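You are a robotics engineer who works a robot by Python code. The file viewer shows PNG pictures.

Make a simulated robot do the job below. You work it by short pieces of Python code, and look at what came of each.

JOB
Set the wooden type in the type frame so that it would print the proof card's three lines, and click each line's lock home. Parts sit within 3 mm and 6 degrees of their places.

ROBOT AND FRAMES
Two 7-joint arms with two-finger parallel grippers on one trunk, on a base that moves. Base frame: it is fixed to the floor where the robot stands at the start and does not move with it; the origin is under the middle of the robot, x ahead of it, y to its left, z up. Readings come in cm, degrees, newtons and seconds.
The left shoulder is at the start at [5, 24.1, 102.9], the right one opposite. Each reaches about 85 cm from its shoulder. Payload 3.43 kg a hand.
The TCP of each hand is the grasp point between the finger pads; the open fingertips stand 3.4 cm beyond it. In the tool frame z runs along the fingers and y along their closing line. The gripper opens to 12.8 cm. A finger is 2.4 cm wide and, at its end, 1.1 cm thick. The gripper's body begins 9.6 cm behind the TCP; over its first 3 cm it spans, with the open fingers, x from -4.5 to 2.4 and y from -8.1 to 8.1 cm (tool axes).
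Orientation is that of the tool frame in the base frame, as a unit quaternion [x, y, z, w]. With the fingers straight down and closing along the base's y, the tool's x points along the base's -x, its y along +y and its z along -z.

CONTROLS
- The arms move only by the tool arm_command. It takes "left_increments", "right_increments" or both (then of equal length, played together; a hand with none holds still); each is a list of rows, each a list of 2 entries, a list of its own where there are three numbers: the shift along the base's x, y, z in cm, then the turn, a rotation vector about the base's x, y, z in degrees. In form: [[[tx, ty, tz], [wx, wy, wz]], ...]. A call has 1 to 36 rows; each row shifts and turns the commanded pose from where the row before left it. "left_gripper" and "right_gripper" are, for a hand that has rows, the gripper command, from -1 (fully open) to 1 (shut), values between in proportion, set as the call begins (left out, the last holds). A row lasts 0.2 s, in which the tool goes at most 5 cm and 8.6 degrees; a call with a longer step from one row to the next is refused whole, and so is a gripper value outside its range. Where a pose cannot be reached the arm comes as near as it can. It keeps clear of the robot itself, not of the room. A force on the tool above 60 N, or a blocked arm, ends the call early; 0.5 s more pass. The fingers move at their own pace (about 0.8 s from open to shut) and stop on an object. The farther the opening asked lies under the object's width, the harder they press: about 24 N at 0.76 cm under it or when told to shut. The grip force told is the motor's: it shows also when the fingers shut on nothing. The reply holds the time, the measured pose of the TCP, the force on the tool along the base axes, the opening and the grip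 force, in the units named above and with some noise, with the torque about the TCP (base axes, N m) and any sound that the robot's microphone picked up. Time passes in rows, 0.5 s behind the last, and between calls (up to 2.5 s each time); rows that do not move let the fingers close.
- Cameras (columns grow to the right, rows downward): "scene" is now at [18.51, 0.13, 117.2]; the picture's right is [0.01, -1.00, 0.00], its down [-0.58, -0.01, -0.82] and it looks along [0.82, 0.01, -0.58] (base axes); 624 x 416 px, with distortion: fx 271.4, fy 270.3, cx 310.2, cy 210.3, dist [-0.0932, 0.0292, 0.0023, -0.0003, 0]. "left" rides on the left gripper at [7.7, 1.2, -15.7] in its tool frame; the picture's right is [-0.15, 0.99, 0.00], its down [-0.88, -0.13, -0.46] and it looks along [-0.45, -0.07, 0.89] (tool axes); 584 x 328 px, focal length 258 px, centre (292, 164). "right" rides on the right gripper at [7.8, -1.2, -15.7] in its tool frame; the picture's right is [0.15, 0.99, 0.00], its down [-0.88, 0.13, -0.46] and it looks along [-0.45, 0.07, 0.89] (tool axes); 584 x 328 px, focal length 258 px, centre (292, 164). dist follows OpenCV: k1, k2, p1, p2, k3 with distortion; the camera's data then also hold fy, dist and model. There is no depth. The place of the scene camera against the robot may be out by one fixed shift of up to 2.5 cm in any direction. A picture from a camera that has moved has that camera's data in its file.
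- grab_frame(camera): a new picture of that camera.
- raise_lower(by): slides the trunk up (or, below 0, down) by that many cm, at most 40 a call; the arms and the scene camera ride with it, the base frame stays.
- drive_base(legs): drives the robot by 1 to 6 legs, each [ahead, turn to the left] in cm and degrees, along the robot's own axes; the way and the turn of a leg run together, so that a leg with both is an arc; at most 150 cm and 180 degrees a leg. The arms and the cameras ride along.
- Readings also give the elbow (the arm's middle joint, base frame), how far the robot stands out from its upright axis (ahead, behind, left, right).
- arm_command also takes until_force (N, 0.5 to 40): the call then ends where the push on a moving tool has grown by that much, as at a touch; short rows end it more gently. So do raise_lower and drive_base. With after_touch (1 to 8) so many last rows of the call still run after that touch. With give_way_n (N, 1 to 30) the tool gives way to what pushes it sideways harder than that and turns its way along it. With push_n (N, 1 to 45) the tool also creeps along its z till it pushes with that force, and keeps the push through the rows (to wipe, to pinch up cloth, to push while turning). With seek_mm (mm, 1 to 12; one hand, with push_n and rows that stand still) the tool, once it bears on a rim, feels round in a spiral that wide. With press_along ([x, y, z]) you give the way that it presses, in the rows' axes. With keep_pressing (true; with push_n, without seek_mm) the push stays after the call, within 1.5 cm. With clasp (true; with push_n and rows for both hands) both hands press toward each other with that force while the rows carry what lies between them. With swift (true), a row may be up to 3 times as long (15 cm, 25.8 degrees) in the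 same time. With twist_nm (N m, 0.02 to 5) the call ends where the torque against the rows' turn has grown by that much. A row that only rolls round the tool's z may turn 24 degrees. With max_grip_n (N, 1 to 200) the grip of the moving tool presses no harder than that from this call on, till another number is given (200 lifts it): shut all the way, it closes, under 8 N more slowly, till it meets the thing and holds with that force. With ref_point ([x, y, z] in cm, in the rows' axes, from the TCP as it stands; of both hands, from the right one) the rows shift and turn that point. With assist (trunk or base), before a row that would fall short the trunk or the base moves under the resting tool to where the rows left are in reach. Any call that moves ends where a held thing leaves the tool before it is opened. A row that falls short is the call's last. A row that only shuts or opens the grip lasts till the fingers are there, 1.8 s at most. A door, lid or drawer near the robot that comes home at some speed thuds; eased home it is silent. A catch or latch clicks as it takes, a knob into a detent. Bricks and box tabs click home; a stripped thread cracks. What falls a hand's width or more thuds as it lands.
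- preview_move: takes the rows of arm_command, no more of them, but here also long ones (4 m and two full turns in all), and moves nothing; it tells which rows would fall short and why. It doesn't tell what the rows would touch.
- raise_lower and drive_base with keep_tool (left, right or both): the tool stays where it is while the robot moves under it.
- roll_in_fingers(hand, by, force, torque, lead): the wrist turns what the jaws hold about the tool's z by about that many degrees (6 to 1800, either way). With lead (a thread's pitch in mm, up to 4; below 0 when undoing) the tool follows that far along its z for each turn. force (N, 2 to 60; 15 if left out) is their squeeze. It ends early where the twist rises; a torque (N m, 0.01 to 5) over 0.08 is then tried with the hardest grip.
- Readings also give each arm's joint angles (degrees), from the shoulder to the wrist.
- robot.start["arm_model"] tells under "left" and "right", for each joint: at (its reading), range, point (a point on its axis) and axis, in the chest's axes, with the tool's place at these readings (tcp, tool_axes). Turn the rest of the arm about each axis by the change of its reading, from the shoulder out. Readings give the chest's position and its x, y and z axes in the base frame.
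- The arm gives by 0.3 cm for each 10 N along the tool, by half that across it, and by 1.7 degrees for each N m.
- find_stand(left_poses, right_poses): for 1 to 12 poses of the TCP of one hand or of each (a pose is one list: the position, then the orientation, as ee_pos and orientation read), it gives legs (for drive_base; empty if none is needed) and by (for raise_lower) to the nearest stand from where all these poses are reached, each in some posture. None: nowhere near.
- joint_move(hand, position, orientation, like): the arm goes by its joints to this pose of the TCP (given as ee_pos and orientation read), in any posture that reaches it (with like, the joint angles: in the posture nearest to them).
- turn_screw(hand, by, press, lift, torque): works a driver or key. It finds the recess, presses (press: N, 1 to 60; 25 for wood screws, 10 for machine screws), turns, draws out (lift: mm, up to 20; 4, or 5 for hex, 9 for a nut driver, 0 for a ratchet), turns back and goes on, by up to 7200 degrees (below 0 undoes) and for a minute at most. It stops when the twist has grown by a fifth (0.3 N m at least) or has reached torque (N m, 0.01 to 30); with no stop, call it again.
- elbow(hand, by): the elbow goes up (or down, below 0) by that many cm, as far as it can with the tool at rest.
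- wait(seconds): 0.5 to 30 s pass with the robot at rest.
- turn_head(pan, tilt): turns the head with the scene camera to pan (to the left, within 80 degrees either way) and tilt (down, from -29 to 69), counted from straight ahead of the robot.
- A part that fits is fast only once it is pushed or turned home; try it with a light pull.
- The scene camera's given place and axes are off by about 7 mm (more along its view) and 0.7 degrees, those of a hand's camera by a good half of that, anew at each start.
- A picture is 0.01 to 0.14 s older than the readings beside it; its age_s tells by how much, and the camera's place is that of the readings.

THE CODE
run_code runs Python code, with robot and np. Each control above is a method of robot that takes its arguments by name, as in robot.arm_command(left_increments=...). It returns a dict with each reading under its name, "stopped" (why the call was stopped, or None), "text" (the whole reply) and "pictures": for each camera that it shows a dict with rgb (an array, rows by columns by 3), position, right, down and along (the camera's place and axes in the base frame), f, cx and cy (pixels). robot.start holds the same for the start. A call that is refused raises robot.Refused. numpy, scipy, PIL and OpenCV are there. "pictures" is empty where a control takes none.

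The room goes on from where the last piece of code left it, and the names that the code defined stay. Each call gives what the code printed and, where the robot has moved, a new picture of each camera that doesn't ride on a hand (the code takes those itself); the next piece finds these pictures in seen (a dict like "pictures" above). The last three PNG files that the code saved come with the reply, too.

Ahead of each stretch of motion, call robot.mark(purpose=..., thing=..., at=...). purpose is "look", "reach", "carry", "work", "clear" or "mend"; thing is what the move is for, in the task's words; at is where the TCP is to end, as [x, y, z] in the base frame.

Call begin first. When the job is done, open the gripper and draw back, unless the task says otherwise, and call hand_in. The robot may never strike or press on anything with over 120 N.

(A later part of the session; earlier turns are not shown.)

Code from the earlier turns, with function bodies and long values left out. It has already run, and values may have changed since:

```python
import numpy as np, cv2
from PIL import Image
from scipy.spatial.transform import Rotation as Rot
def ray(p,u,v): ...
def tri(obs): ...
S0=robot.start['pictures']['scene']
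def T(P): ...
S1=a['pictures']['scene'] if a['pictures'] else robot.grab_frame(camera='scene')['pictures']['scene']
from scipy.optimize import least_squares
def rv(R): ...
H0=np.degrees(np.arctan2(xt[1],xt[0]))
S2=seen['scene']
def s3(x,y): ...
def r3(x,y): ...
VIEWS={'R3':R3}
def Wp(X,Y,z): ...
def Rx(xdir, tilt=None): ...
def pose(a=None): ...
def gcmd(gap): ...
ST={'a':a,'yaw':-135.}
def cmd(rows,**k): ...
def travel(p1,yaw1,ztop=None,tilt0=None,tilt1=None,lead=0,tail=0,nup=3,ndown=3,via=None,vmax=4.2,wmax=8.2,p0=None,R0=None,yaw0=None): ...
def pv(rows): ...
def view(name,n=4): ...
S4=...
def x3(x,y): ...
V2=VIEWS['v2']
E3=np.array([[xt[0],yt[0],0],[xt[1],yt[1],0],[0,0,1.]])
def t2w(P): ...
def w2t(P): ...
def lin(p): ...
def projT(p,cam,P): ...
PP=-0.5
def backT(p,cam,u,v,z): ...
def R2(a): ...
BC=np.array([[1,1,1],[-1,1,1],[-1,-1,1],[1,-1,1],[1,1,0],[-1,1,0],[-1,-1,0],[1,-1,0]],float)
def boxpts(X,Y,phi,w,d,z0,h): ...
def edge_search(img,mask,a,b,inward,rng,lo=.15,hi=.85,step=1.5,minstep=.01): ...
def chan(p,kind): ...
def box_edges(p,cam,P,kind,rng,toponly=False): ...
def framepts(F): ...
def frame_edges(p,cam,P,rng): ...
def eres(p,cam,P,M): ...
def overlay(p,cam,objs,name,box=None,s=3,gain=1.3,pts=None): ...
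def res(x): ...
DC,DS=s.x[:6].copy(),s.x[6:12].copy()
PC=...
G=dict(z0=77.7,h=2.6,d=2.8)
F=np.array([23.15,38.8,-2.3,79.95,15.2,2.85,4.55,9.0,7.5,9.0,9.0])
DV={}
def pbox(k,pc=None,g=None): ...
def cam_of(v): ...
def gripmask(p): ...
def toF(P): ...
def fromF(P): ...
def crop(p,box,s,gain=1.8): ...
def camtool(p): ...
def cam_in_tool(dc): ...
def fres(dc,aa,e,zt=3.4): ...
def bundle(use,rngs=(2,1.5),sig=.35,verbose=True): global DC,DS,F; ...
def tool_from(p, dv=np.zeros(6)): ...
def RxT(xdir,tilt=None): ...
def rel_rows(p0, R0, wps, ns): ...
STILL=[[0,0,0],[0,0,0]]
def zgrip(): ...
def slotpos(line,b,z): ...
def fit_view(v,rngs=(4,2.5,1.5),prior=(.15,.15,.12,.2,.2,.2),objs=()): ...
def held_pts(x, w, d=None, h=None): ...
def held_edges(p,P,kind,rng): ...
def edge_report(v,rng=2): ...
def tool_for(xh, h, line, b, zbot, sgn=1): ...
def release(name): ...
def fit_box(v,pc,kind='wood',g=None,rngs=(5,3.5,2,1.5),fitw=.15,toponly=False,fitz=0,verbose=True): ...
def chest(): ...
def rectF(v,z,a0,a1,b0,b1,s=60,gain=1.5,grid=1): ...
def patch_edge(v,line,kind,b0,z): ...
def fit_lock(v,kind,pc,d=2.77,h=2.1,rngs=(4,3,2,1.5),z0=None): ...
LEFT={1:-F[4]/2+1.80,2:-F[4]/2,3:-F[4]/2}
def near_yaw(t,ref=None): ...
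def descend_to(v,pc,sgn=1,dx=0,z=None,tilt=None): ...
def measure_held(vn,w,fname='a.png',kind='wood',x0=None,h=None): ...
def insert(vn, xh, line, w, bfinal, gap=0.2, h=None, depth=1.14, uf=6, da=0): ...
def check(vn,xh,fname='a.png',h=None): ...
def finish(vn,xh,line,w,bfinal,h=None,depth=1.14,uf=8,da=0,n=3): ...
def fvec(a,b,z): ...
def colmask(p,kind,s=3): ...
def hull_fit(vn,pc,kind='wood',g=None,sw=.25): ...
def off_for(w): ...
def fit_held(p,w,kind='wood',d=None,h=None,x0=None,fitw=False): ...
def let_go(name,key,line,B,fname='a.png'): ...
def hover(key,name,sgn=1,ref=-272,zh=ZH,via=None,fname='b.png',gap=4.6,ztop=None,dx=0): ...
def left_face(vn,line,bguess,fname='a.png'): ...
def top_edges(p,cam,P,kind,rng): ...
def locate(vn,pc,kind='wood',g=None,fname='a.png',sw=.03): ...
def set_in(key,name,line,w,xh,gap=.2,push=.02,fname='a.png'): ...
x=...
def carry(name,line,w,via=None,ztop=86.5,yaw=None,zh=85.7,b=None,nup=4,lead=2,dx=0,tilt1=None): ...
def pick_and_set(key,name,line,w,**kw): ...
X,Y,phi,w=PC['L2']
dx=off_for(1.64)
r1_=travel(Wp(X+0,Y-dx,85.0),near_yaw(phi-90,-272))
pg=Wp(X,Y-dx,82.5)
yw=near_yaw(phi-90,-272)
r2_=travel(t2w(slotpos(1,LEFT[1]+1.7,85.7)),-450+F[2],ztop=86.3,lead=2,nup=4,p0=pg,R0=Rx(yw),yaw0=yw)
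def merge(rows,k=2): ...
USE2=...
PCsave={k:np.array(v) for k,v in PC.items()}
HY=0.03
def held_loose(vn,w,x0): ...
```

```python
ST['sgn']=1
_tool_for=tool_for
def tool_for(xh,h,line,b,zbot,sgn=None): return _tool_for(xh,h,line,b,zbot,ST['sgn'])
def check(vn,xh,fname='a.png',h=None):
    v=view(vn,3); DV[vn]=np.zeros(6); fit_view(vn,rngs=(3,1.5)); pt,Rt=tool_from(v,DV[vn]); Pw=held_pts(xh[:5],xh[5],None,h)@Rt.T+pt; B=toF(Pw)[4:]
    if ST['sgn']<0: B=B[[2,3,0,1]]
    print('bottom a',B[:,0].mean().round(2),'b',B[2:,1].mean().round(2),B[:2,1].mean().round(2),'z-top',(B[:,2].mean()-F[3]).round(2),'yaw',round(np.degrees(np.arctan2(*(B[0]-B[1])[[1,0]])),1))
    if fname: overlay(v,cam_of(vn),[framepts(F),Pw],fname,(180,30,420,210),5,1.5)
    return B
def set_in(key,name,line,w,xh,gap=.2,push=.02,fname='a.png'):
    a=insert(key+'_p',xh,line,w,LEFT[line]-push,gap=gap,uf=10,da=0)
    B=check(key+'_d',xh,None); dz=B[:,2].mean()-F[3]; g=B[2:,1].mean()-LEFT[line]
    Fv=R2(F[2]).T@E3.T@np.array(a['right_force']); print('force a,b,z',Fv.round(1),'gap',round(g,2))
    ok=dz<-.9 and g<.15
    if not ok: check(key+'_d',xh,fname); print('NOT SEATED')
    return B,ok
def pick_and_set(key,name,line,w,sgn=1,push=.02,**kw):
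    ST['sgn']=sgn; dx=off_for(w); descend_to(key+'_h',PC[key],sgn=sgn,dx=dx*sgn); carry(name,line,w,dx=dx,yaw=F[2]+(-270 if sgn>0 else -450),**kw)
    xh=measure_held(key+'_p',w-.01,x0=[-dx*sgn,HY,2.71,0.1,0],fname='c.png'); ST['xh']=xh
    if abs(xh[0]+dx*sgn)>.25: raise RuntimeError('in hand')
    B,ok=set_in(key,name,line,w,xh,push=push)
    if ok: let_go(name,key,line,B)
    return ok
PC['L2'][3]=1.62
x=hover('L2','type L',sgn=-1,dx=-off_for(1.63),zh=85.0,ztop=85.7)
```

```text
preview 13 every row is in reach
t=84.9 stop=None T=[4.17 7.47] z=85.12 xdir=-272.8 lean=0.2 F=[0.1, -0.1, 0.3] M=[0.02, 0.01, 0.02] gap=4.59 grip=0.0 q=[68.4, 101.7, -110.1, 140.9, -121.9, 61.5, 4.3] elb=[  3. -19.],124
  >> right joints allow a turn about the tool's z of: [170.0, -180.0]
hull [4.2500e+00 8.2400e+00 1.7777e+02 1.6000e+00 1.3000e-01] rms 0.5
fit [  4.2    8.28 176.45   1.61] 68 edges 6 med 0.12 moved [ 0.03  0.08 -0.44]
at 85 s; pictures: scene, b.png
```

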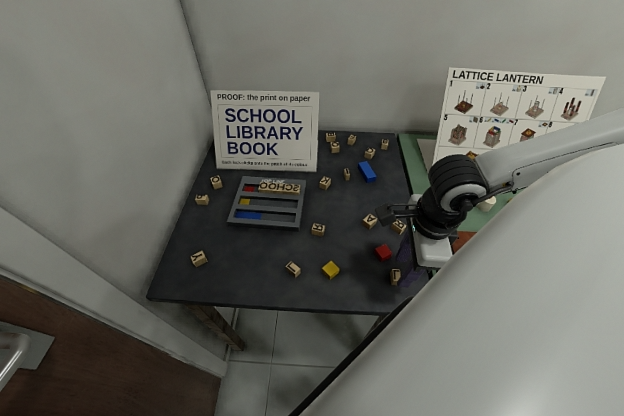

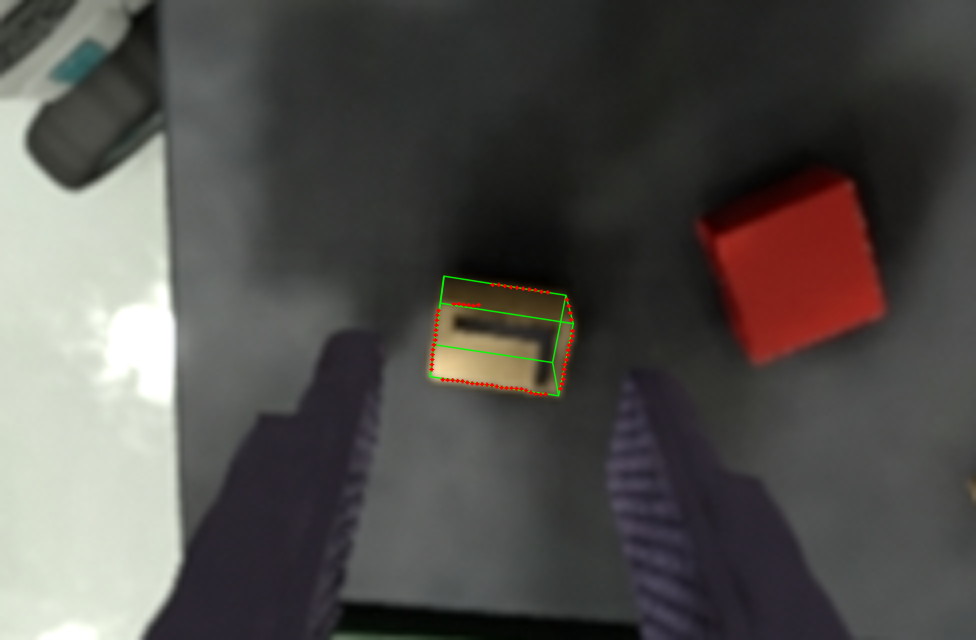

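```python
PC['L2']=x
ok=pick_and_set('L2','type L',1,1.63,sgn=-1,push=-.02,ztop=86.3)
```

```text
correction [-0.04 -0.18 -2.54] [-0.2  0.1 -0.7]
t=85.8 stop=None T=[4.28 7.44] z=82.54 xdir=-273.7 lean=0.5 F=[-0.2, 0.8, -0.3] M=[0.01, 0.0, 0.0] gap=4.59 grip=0.1 q=[66.0, 98.1, -113.0, 137.4, -125.4, 57.5, 7.8] elb=[  5. -18.],123
  >> right joints allow a turn about the tool's z of: [170.0, -180.0]
preview 27 every row is in reach
t=92.2 stop=None T=[28.35 43.42] z=85.64 xdir=-452.6 lean=0.1 F=[0.3, 0.7, 0.3] M=[0.01, 0.0, -0.02] gap=2.69 grip=23.9 q=[77.5, 23.2, -92.8, 38.1, -90.9, 76.2, 152.8] elb=[12. 19.],116
  >> right joints allow a turn about the tool's z of: [20.0, -320.0]
view L2_p [-0.14  0.21 -0.04 -0.07  0.03  0.02] 240 med 0.15
held [ 0.63  0.02  2.72  0.04 -0.02  1.62] 60 0.23
bottom a 4.49 b 3.3 4.94 z-top 1.35 yaw 179.7
t=94.1 stop=None T=[28.25 43.35] z=83.21 xdir=-452.2 lean=0.0 F=[0.3, -2.2, 4.2] M=[-0.09, 0.01, 0.03] gap=2.69 grip=23.4 q=[75.1, 21.1, -92.8, 33.7, -91.0, 73.9, 150.2] elb=[11. 20.],115
  >> right joints allow a turn about the tool's z of: [20.0, -320.0]
view L2_d [-0.13  0.06 -0.05  0.01  0.06  0.02] 282 med 0.18
bottom a 4.53 b 3.19 4.81 z-top -1.09 yaw 0.2
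force a,b,z [ 1.1 -1.9  4.2] gap 0.09
t=95.5 stop=None T=[28.18 43.21] z=85.78 xdir=-452.2 lean=0.1 F=[0.0, 0.5, 0.3] M=[-0.03, 0.0, -0.03] gap=3.5 grip=0.0 q=[77.7, 24.2, -92.8, 40.0, -91.3, 76.3, 153.3] elb=[13. 19.],116
  >> right joints allow a turn about the tool's z of: [20.0, -320.0]
view L2_r [-0.05  0.11  0.05  0.01 -0.01  0.02] 258 med 0.15
left face [4.88 4.9  4.88 4.89] expected 4.81
LEFT 1 4.88 from the end 12.74
at 96 s; pictures: scene, c.png, a.png
```

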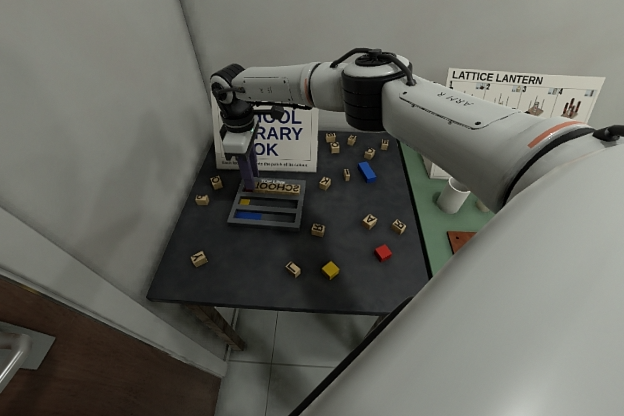

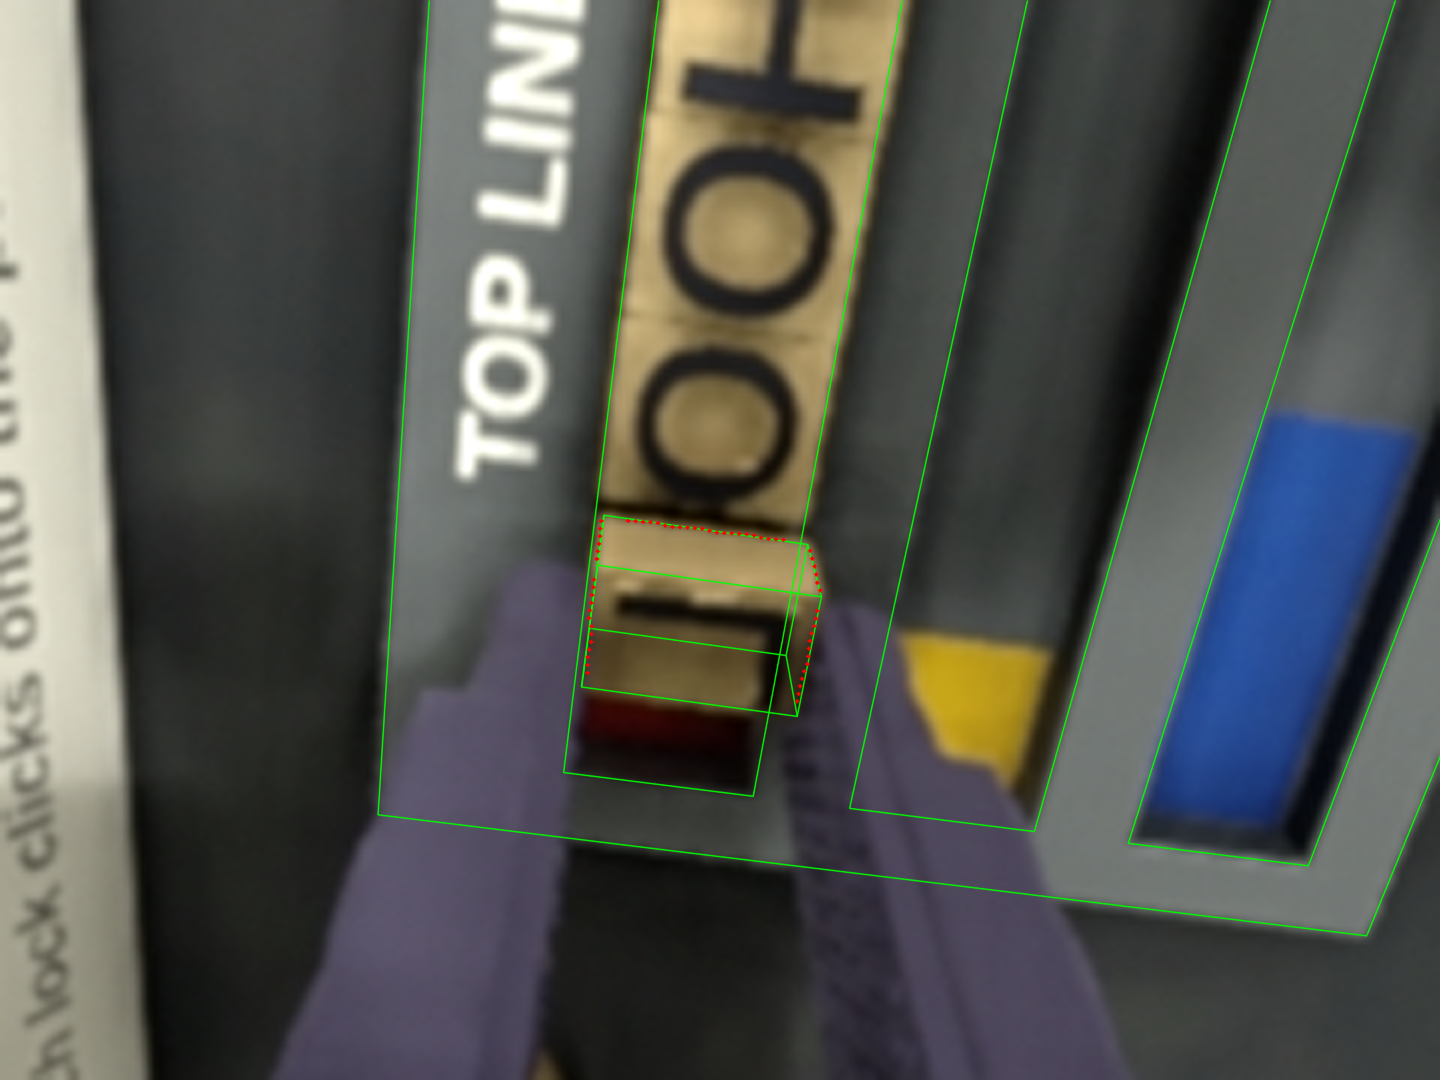

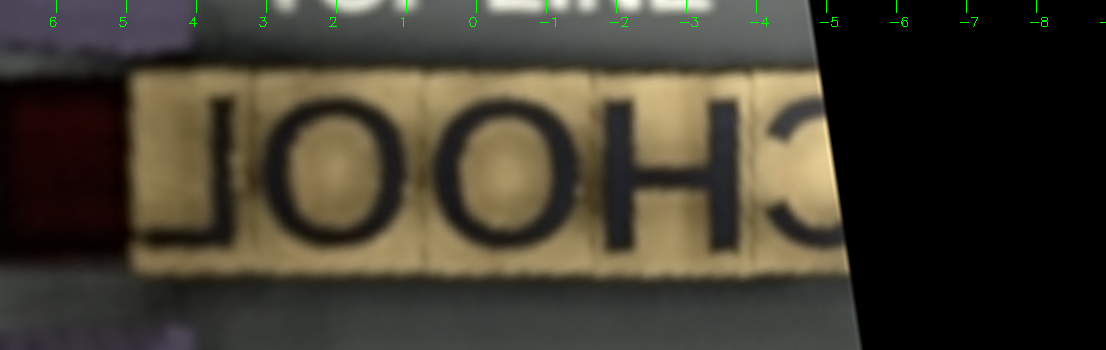

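```python
LEFT[1]=4.84
def release(name,gap=3.25):
    p,_=pose(); robot.mark(purpose='clear',thing=name,at=(p+[0,0,2.6]).round(1).tolist())
    return cmd([STILL,[[0,0,.6],[0,0,0]],[[0,0,1.2],[0,0,0]],[[0,0,.8],[0,0,0]]],right_gripper=gcmd(gap))
def pick_and_set(key,name,line,w,sgn=1,push=.02,dx=None,**kw):
    ST['sgn']=sgn; dx=off_for(w) if dx is None else dx; descend_to(key+'_h',PC[key],sgn=sgn,dx=dx*sgn); carry(name,line,w,dx=dx,yaw=F[2]+(-270 if sgn>0 else -450),**kw)
    xh=measure_held(key+'_p',w-.01,x0=[-dx*sgn,HY,2.71,0.1,0],fname='c.png'); ST['xh']=xh
    if abs(xh[0]+dx*sgn)>.25: raise RuntimeError('in hand')
    B,ok=set_in(key,name,line,w,xh,push=push)
    if ok: let_go(name,key,line,B)
    return ok
PC['L1']=np.array([5.0,30.68,-127.5,1.64])
x=hover('L1','type L',ref=-400)
```

```text
preview 10 every row is in reach
t=98.0 stop=None T=[ 5.22 30.99] z=85.43 xdir=-397.4 lean=0.2 F=[-1.0, -0.5, -0.3] M=[0.03, 0.0, 0.02] gap=4.59 grip=0.1 q=[79.0, 51.8, -104.5, 117.7, -107.2, 73.1, 151.7] elb=[16.  4.],118
  >> right joints allow a turn about the tool's z of: [20.0, -330.0]
hull [   5.16   30.57 -128.41    1.61    0.35] rms 0.44
fit [   5.17   30.59 -127.67    1.67] 84 edges 6 med 0.24 moved [ 0.17 -0.09 -0.17]
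at 98 s; pictures: scene, b.png
```

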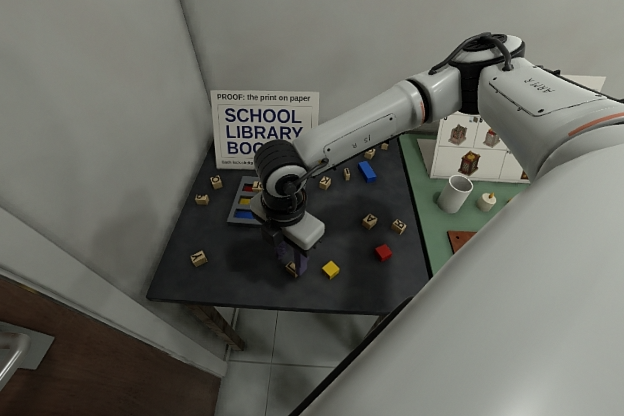

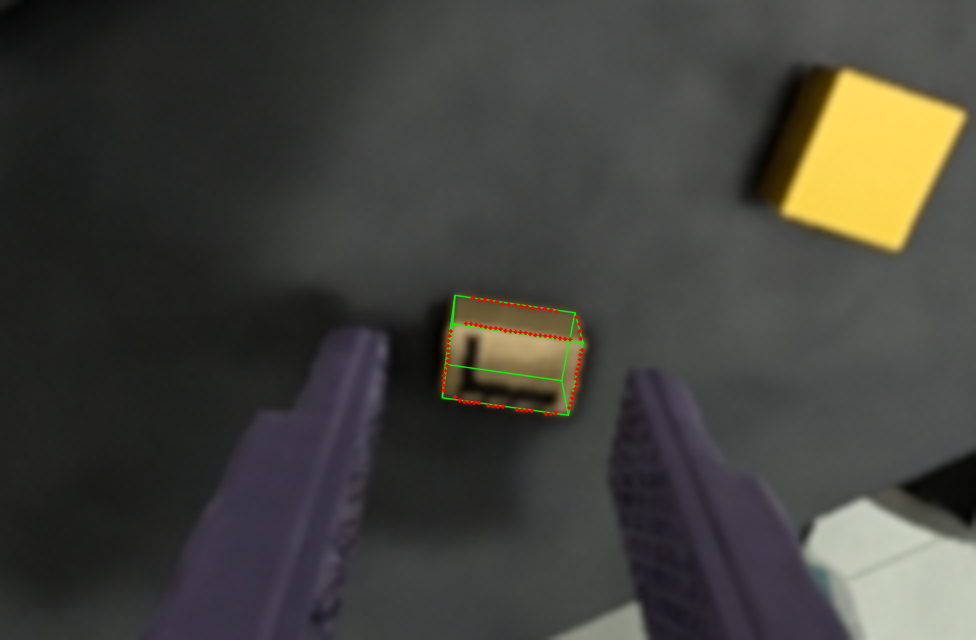

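```python
PC['L1']=x
ok=pick_and_set('L1','type L',2,1.67,dx=0)
if ok:
    PC['I'][3]=1.09
    x=hover('I','type I',dx=off_for(1.09),ztop=85.8)
```

```text
correction [-0.18 -0.24 -2.75] [ 0.1 -0.2 -0.2]
t=98.9 stop=None T=[ 4.95 30.66] z=82.74 xdir=-397.4 lean=0.3 F=[0.5, 0.1, 0.5] M=[0.0, -0.04, 0.0] gap=4.59 grip=0.1 q=[75.6, 50.9, -105.7, 115.9, -110.7, 70.5, 152.2] elb=[15.  4.],117
  >> right joints allow a turn about the tool's z of: [20.0, -330.0]
preview 20 every row is in reach
t=104.1 stop=None T=[23.37 32.13] z=85.44 xdir=-272.4 lean=0.3 F=[-0.3, -0.1, 0.1] M=[0.02, 0.03, -0.03] gap=2.7 grip=23.5 q=[84.2, 50.5, -106.6, 82.5, -91.0, 68.6, -9.8] elb=[16.  5.],120
  >> right joints allow a turn about the tool's z of: [180.0, -160.0]
view L1_p [ 0.06 -0.07 -0.03 -0.12  0.06 -0.  ] 200 med 0.16
held [ 0.07  0.02  2.73  0.08 -0.32  1.66] 77 0.27
bottom a 0.06 b -7.41 -5.74 z-top 1.14 yaw -0.2
t=106.1 stop=None T=[23.23 31.74] z=83.43 xdir=-272.6 lean=0.5 F=[1.2, 0.0, 1.7] M=[0.03, -0.06, 0.01] gap=2.7 grip=24.3 q=[81.7, 50.4, -106.8, 81.7, -91.8, 65.8, -10.2] elb=[15.  5.],119
  >> right joints allow a turn about the tool's z of: [180.0, -160.0]
view L1_d [-0.03 -0.14 -0.06 -0.09 -0.    0.04] 215 med 0.14
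bottom a -0.04 b -7.77 -6.11 z-top -0.93 yaw -0.2
force a,b,z [1.1 0.5 1.7] gap 0.09
t=107.9 stop=None T=[23.33 31.54] z=85.94 xdir=-272.6 lean=0.5 F=[-0.3, 0.0, 1.1] M=[0.01, -0.04, -0.02] gap=3.31 grip=0.1 q=[84.2, 52.1, -105.9, 84.3, -91.4, 68.8, -9.6] elb=[15.  4.],120
  >> right joints allow a turn about the tool's z of: [180.0, -160.0]
view L1_r [ 0.01 -0.03 -0.06 -0.11  0.08  0.02] 199 med 0.13
left face [-6.19 -6.17 -6.21 -6.2 ] expected -6.11
LEFT 2 -6.19 from the end 1.66
preview 7 every row is in reach
t=109.7 stop=None T=[35.65 18.71] z=85.32 xdir=-262.3 lean=0.5 F=[-0.3, -0.1, -0.3] M=[-0.04, -0.01, 0.02] gap=4.6 grip=0.0 q=[79.8, 60.1, -101.9, 61.5, -84.0, 69.6, -52.0] elb=[15. -0.],120
  >> right joints allow a turn about the tool's z of: [220.0, -120.0]
hull [35.83 17.69 11.07  1.06  0.23] rms 0.55
fit [35.79 17.74  8.91  1.09] 67 edges 7 med 0.14 moved [-0.1  -0.04  1.22]
at 110 s; pictures: scene, c.png, a.png, b.png
```

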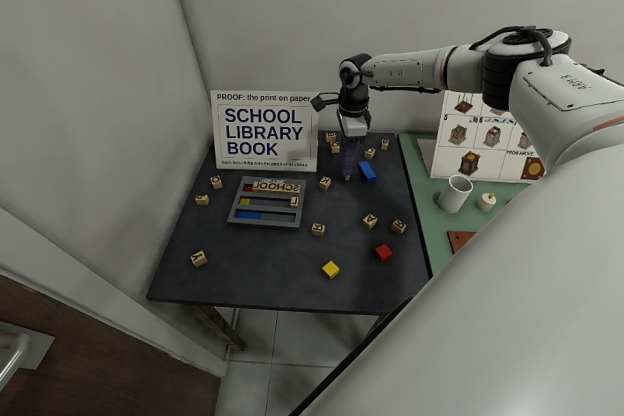

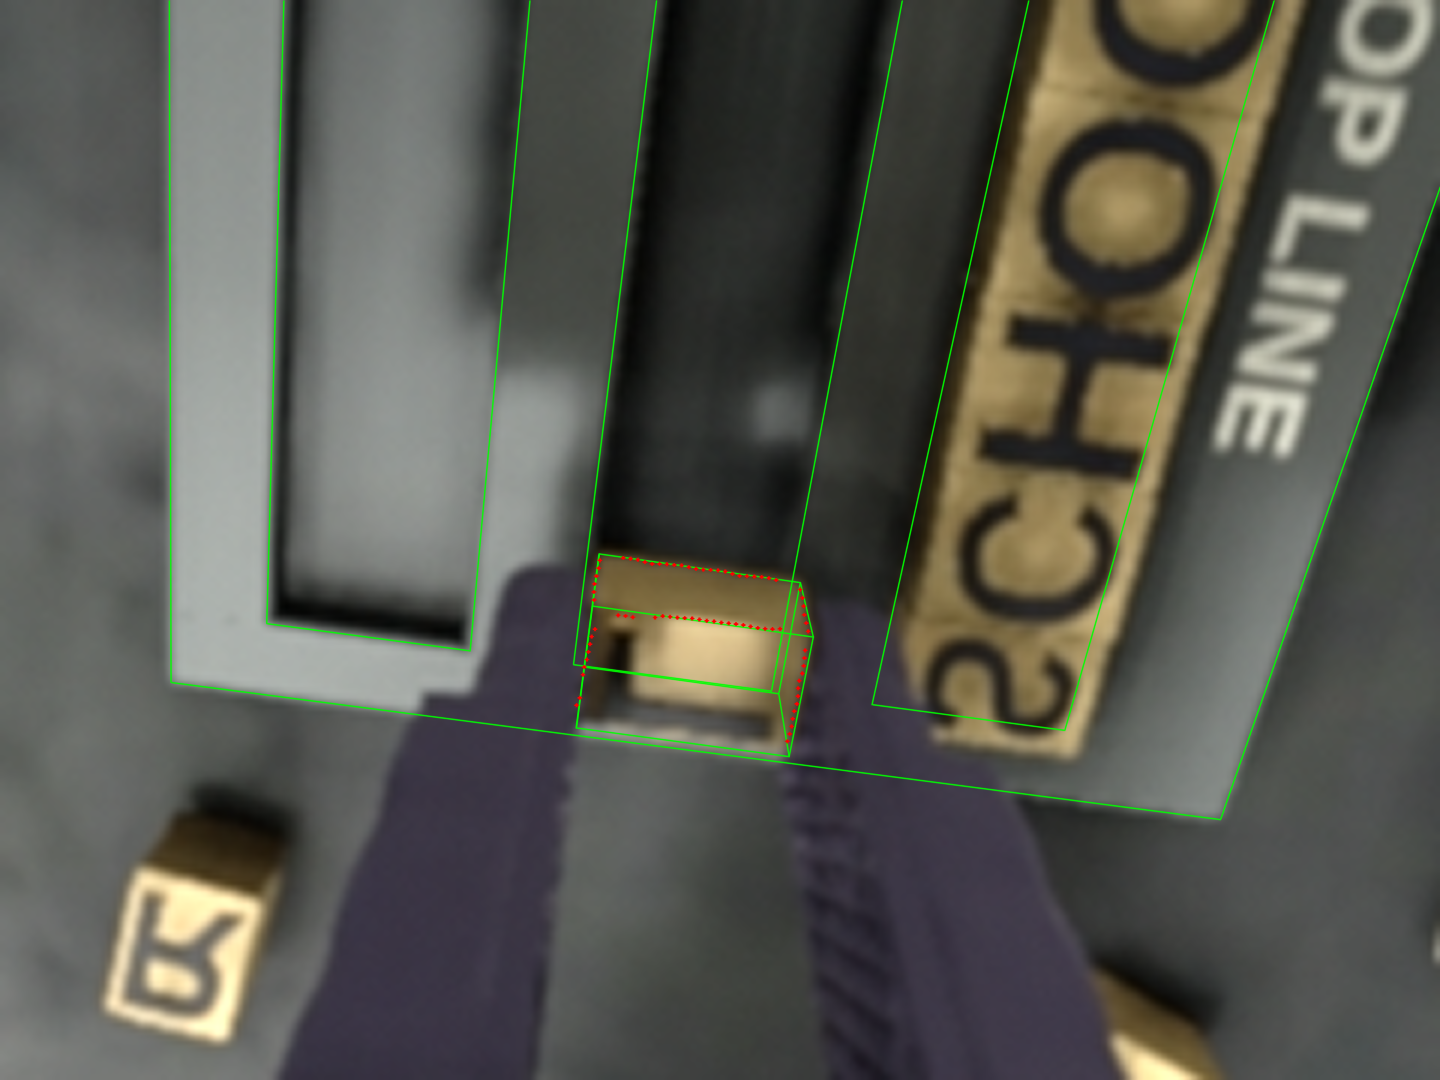

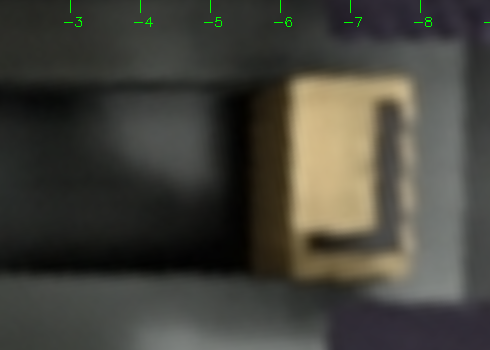

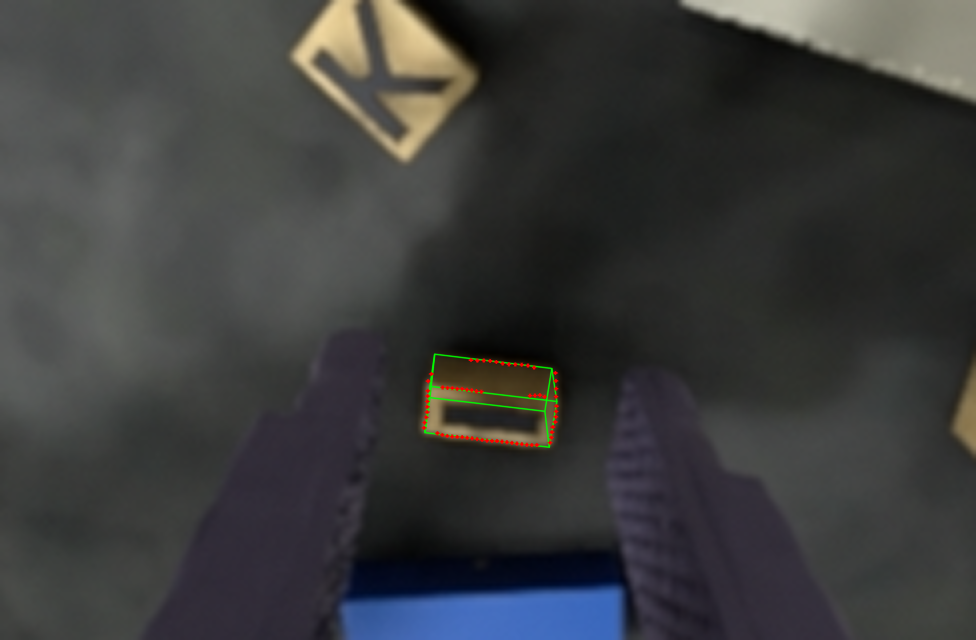

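```python
PC['I']=x
for ph in(63,153): locate('I_h',[31.8,23.9,ph,2.1],fname=None,sw=.2)
Image.fromarray(rectF('I_h',79.9,5,13,-19,-11,70)).save('b.png')
ok=pick_and_set('I','type I',2,1.1)
```

```text
hull [3.176e+01 2.385e+01 7.266e+01 2.340e+00 7.000e-02] rms 3.3
fit [31.57 23.75 63.95  2.39] 47 edges 3 med 0.05 moved [-0.23 -0.15  0.95]
hull [ 31.89  23.98 154.03   1.98   0.82] rms 0.35
fit [ 31.89  23.97 153.51   2.08] 92 edges 4 med 0.06 moved [0.09 0.07 0.51]
correction [-0.03 -0.18 -2.81] [-0.1 -0.3  1.2]
t=110.7 stop=None T=[35.67 18.67] z=82.62 xdir=-261.3 lean=0.4 F=[-0.3, 0.1, 0.4] M=[-0.04, -0.04, 0.05] gap=4.6 grip=0.1 q=[77.9, 58.0, -104.8, 58.8, -82.6, 65.4, -53.8] elb=[15.  1.],118
  >> right joints allow a turn about the tool's z of: [220.0, -110.0]
preview 9 every row is in reach
t=113.6 stop=None T=[23.68 34.4 ] z=85.75 xdir=-271.9 lean=0.2 F=[-0.5, -0.4, -0.9] M=[-0.02, -0.01, 0.01] gap=2.69 grip=23.6 q=[84.2, 46.3, -106.0, 78.1, -89.7, 69.4, -10.8] elb=[15.  7.],120
  >> right joints allow a turn about the tool's z of: [180.0, -160.0]
view I_p [ 0.02 -0.08 -0.   -0.07  0.07  0.05] 198 med 0.17
held [-0.91  0.03  2.72  0.16  0.16  1.09] 75 0.33
bottom a 0.16 b -5.74 -4.64 z-top 1.4 yaw 0.3
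t=115.4 stop=None T=[23.39 33.95] z=83.45 xdir=-272.4 lean=0.2 F=[1.6, 0.8, 4.2] M=[0.06, 0.0, 0.01] gap=2.69 grip=23.7 q=[81.6, 45.9, -106.4, 77.4, -91.0, 66.5, -10.2] elb=[15.  7.],119
  >> right joints allow a turn about the tool's z of: [180.0, -160.0]
view I_d [-0.02 -0.05  0.03 -0.16  0.    0.02] 214 med 0.18
bottom a -0.05 b -6.08 -4.99 z-top -0.97 yaw -0.1
force a,b,z [1.2 1.3 4.2] gap 0.11
t=117.5 stop=None T=[23.3  33.76] z=85.75 xdir=-272.4 lean=0.3 F=[0.0, 0.2, 0.7] M=[0.02, 0.03, -0.02] gap=3.29 grip=0.1 q=[84.0, 47.7, -105.6, 80.2, -90.7, 69.2, -9.5] elb=[16.  7.],120
  >> right joints allow a turn about the tool's z of: [180.0, -160.0]
view I_r [-0.06 -0.02 -0.13 -0.18  0.12 -0.02] 203 med 0.13
left face [-5.1  -5.09 -5.08 -5.1 ] expected -4.99
LEFT 2 -5.1 from the end 2.76
at 118 s; pictures: scene, b.png, c.png, a.png
```

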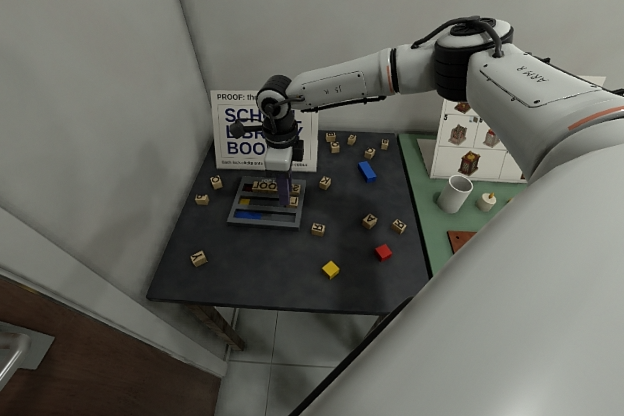

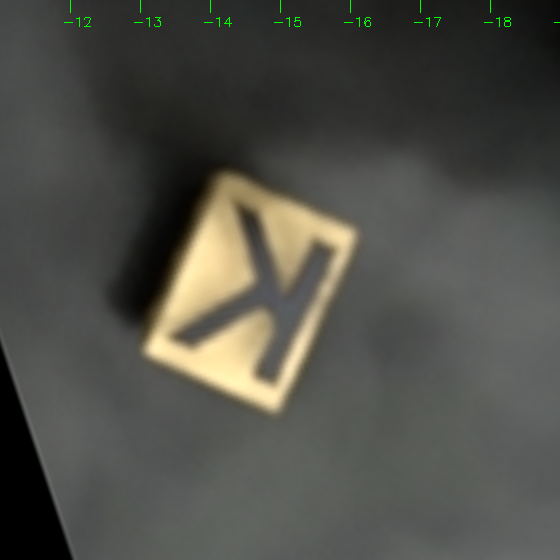

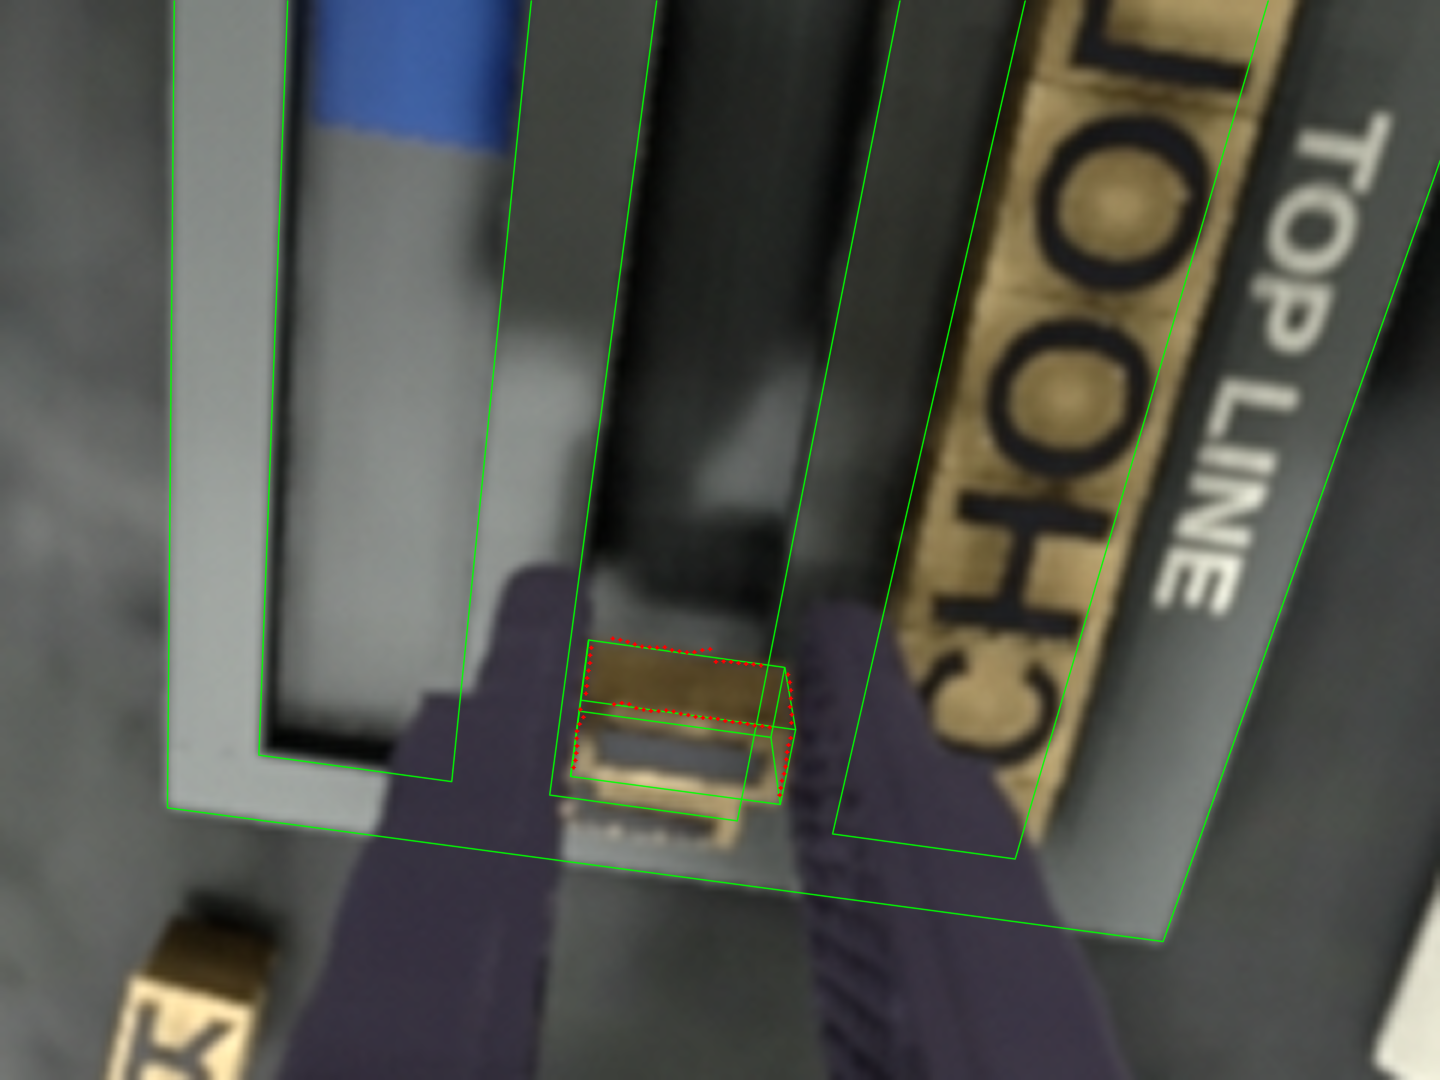

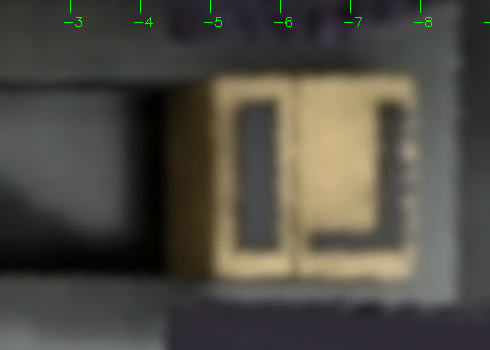

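```python
PC['K']=np.array([31.89,23.97,-26.5,2.08])
VIEWS['S0']=S0;VIEWS['S2']=S2;VIEWS['S4']=S4;VIEWS['S6']=seen['scene']
def rayT(v,u,w_):
    p=VIEWS[v];cam=cam_of(v); q=dict(p); q.update(position=cam[0],right=cam[1][:,0],down=cam[1][:,1],along=cam[1][:,2]); return q,u-PP,w_-PP
for nm,o in dict(cardTR=[('S3',x3(1014,249)),('R3',r3(329,710)),('S0',x3(1028,270))],cardTL=[('S3',x3(654,243)),('S0',x3(814,254))],cardBR=[('S3',s3(1160,361)),('R3',r3(762,411)),('v1',x3(266,424))],cardBL=[('S3',s3(503,343)),('R3',r3(1164,838)),('S0',x3(787,415))]).items():
    X,e=tri([rayT(v,*q) for v,q in o]); print(nm,X.round(1),e)
# vertical wall corner from bearings
A=[];b=[]
for v,q in(('S0',x3(797,10)),('S0',x3(808,240)),('S3',x3(572,5)),('S3',x3(650,280))):
    p,u,w_=rayT(v,*q); d=ray(p,u,w_); n=np.array([-d[1],d[0]]);n/=np.linalg.norm(n); A.append(n);b.append(n@p['position'][:2])
print('wall corner',np.linalg.lstsq(np.array(A),np.array(b),rcond=None)[0],)
for v,q in(('S3',s3(1180,97)),('S3',s3(1645,125)),('R3',r3(452,612)),('R3',r3(30,245)),('S3',s3(40,1210)),('S3',s3(480,150))): print('table edge',backT(VIEWS[v],cam_of(v),*q,77.78).round(1))
ct=cam_in_tool(DC)
for u,w_ in((91,213),(508,258),(32,267),(564,316)): print('rail',backT(V2,ct,u,w_,-9.6).round(1))
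def tb(x0,x1,y0,y1,z0,z1): return (BC*[(x1-x0)/2,(y1-y0)/2,z1-z0])+[(x0+x1)/2,(y0+y1)/2,z0]
pt,Rt=tool_from(VIEWS['v1'],DV['v1'])
overlay(S4,cam_of('S4'),[b_@Rt.T+pt for b_ in(tb(-4.5,2.4,-6.6,6.6,-14.6,-9.6),tb(6,10.5,-3.4,1,-19.5,-15))],'a.png',(120,0,320,240),6)
pt,Rt=tool_from(VIEWS['I_r'],DV['I_r'])
overlay(VIEWS['S6'],cam_of('S6'),[b_@Rt.T+pt for b_ in(tb(-4.5,2.4,-6.6,6.6,-14.6,-9.6),tb(6,10.5,-3.4,1,-19.5,-15))],'b.png',(200,60,360,230),8);
```

```text
cardTR [47.9 26.9 97.5] [array([-0.9, -0.5]), array([ 1. , -0.7]), array([ 0.7, -0.1])]
cardTL [47.1 56.3 97.8] [array([-0.2,  0.1]), array([ 0.1, -0. ])]
cardBR [37.1 26.7 78.2] [array([-0.4,  0.1]), array([-0.3, -0.2]), array([-0.3, -0.2])]
cardBL [36.9 56.7 78.5] [array([-0.2, -0.8]), array([ 0.1, -0.5]), array([-0.1,  0.3])]
wall corner [54.17714683 60.61093591]
table edge [58.4 25.5 77.8]
table edge [57.8  0.5 77.8]
table edge [58.4 24.  77.8]
table edge [58.3  1.9 77.8]
table edge [-3.1 62.  77.8]
table edge [52.  62.1 77.8]
rail [ 2.3 -6.2 -9.6]
rail [ 2.3  6.2 -9.6]
rail [-0.2 -8.5 -9.6]
rail [-0.1  9.7 -9.6]
at 118 s; pictures: a.png, b.png
```

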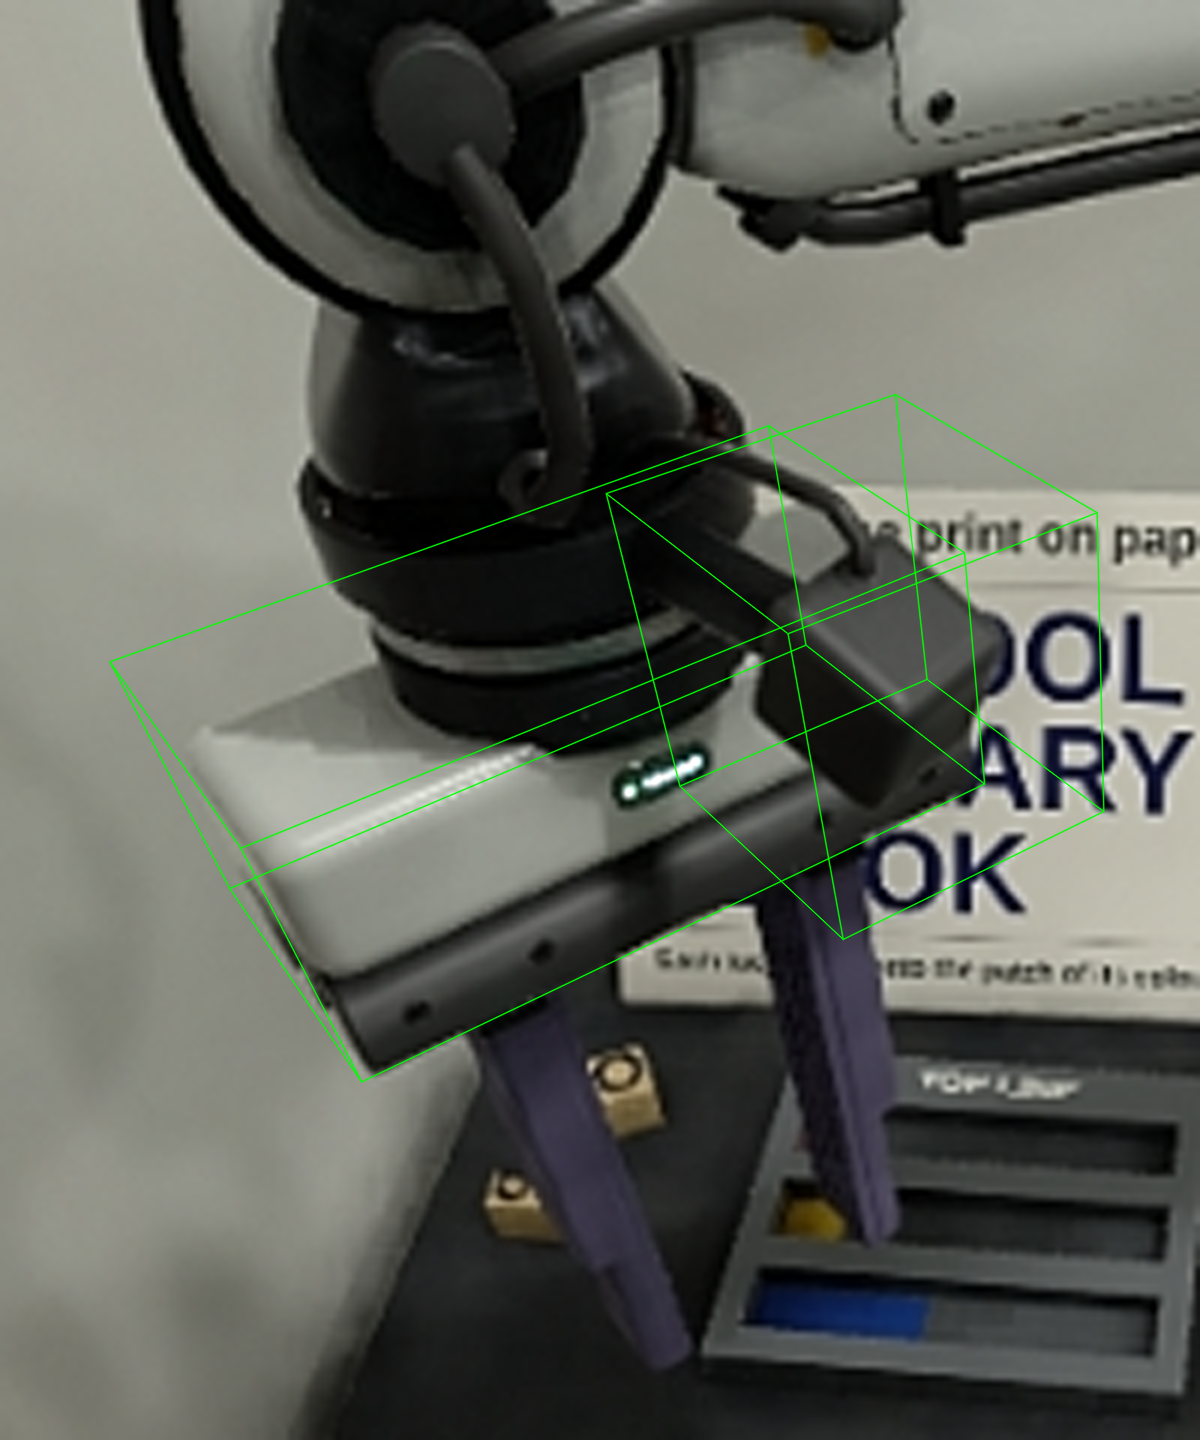

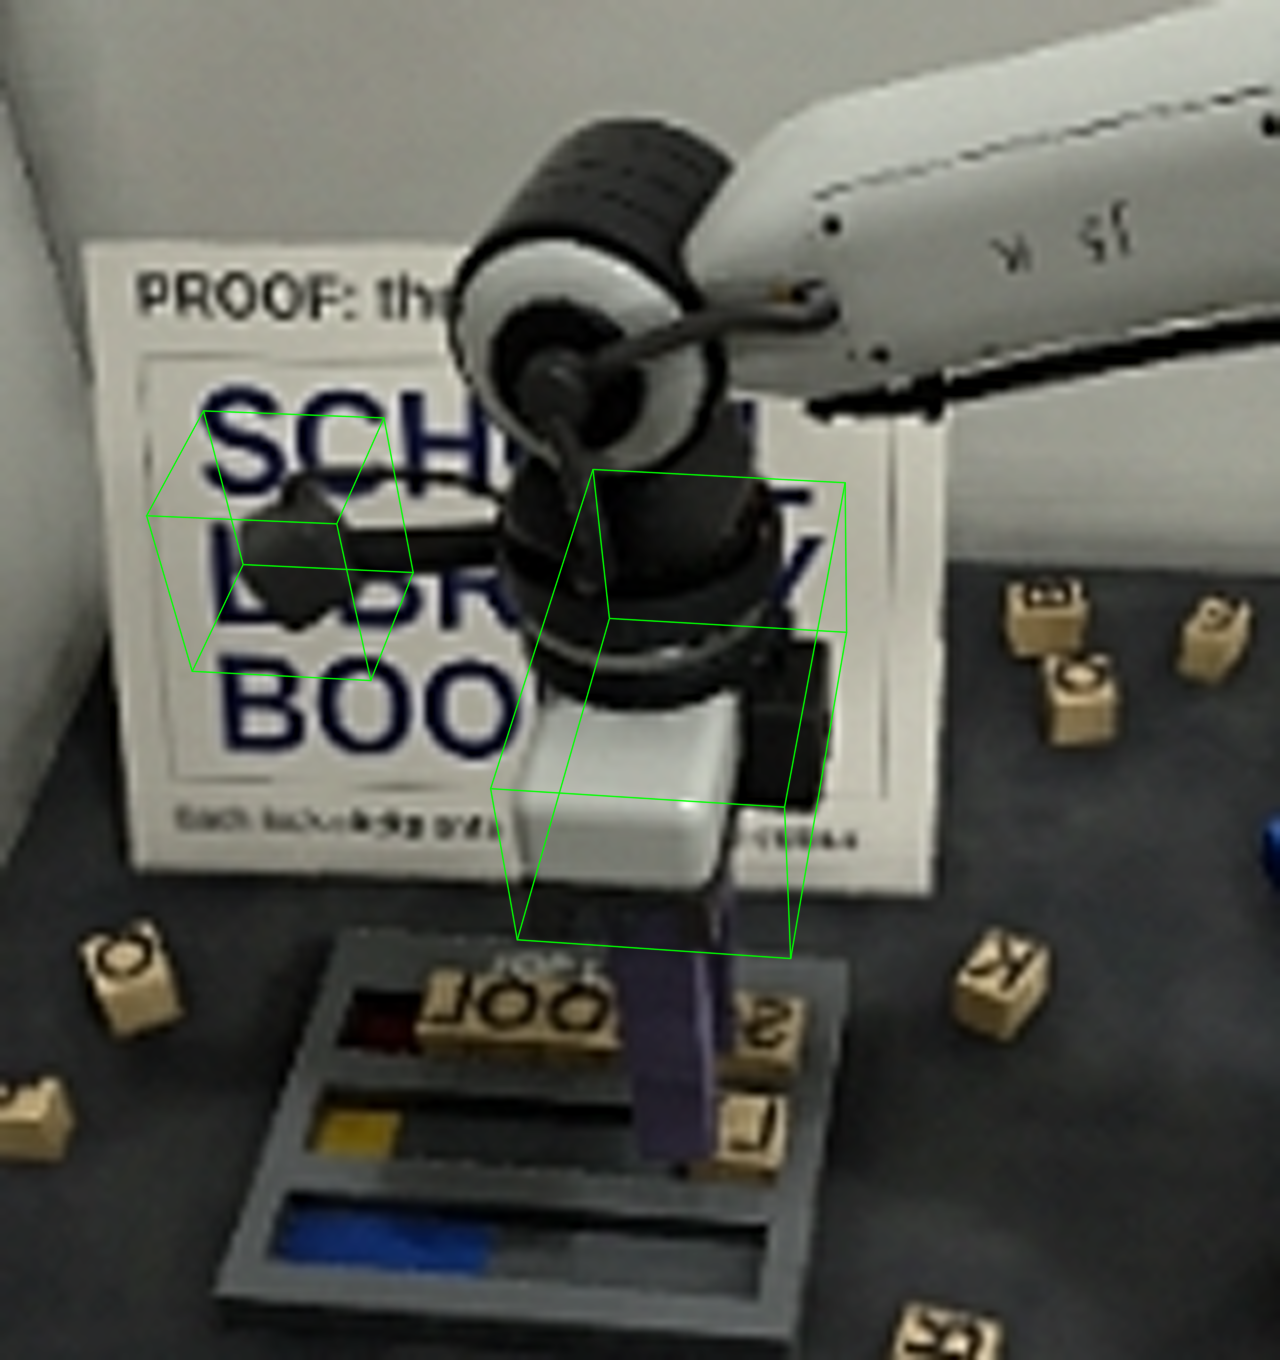

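```python
VIEWS['S1']=S1
for v,q,nm in(('v2',x3(1090,215),'door foot'),('v2',x3(1370,0),'door foot'),('v1',x3(1122,178),'door foot'),('v1',x3(1345,0),'door foot'),('S3',x3(682,1165),'door foot'),('S3',x3(748,1078),'leg FL'),('S1',(122,365),'door'),('S1',(219,197),'door'),('S1',(342,214.5),'leg FR near-left'),('S1',(349,216),'leg FR near-right'),('S1',(358,219),'green leg')):
    print(nm,v,backT(VIEWS[v],cam_of(v),*q,0).round(1))
for nm,o in dict(lanternTL=[('S3',x3(1442,168)),('S0',x3(1325,228))],lanternBL=[('S3',x3(1368,530)),('S0',x3(1279,492))],mugtop=[('S3',x3(1482,551)),('S0',x3(1315,459))]).items():
    X,e=tri([rayT(v,*q) for v,q in o]); print(nm,X.round(1),e)
ims=[np.clip(VIEWS[v]['rgb']*1.3,0,255).astype(np.uint8) for v in('O1_h','L2_h','L1_h','O2_h')]
Image.fromarray(cv2.resize(np.vstack([np.hstack(ims[:2]),np.hstack(ims[2:])]),None,fx=1.6,fy=1.6,interpolation=cv2.INTER_CUBIC)).save('a.png')
print(T(ST['a']['robot x, y, heading'][:2]),ST['a']['robot x, y, heading'][2]-H0,ST['a']['stands out'],w2t(ST['a']['left_ee_pos']))
```

```text
door foot v2 [-13.4  64.7   0. ]
door foot v2 [-49.9  64.2   0. ]
door foot v1 [-16.8  64.5   0. ]
door foot v1 [-49.6  64.3   0. ]
door foot S3 [-10.5  64.1   0. ]
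leg FL S3 [ 1.1 57.   0. ]
door S1 [-89.2  64.1   0. ]
door S1 [-11.2  64.5   0. ]
leg FR near-left S1 [0.1 5.5 0. ]
leg FR near-right S1 [0.4 2.2 0. ]
green leg S1 [ 0.4 -2.2 -0. ]
lanternTL [ 50.3  -6.1 104.6] [array([-0.3,  0.3]), array([ 0.2, -0.2])]
lanternBL [37. -7. 78.] [array([-0.4,  0.3]), array([ 0.3, -0.3])]
mugtop [25.8 -8.6 86.9] [array([-1.2,  0.9]), array([ 0.9, -0.7])]
[-36.12894929  19.99891349] 44.941535253970784 [58.8, 28.0, 37.9, 52.5] [-56.92906166  46.60696351  52.2       ]
at 118 s; pictures: a.png
```

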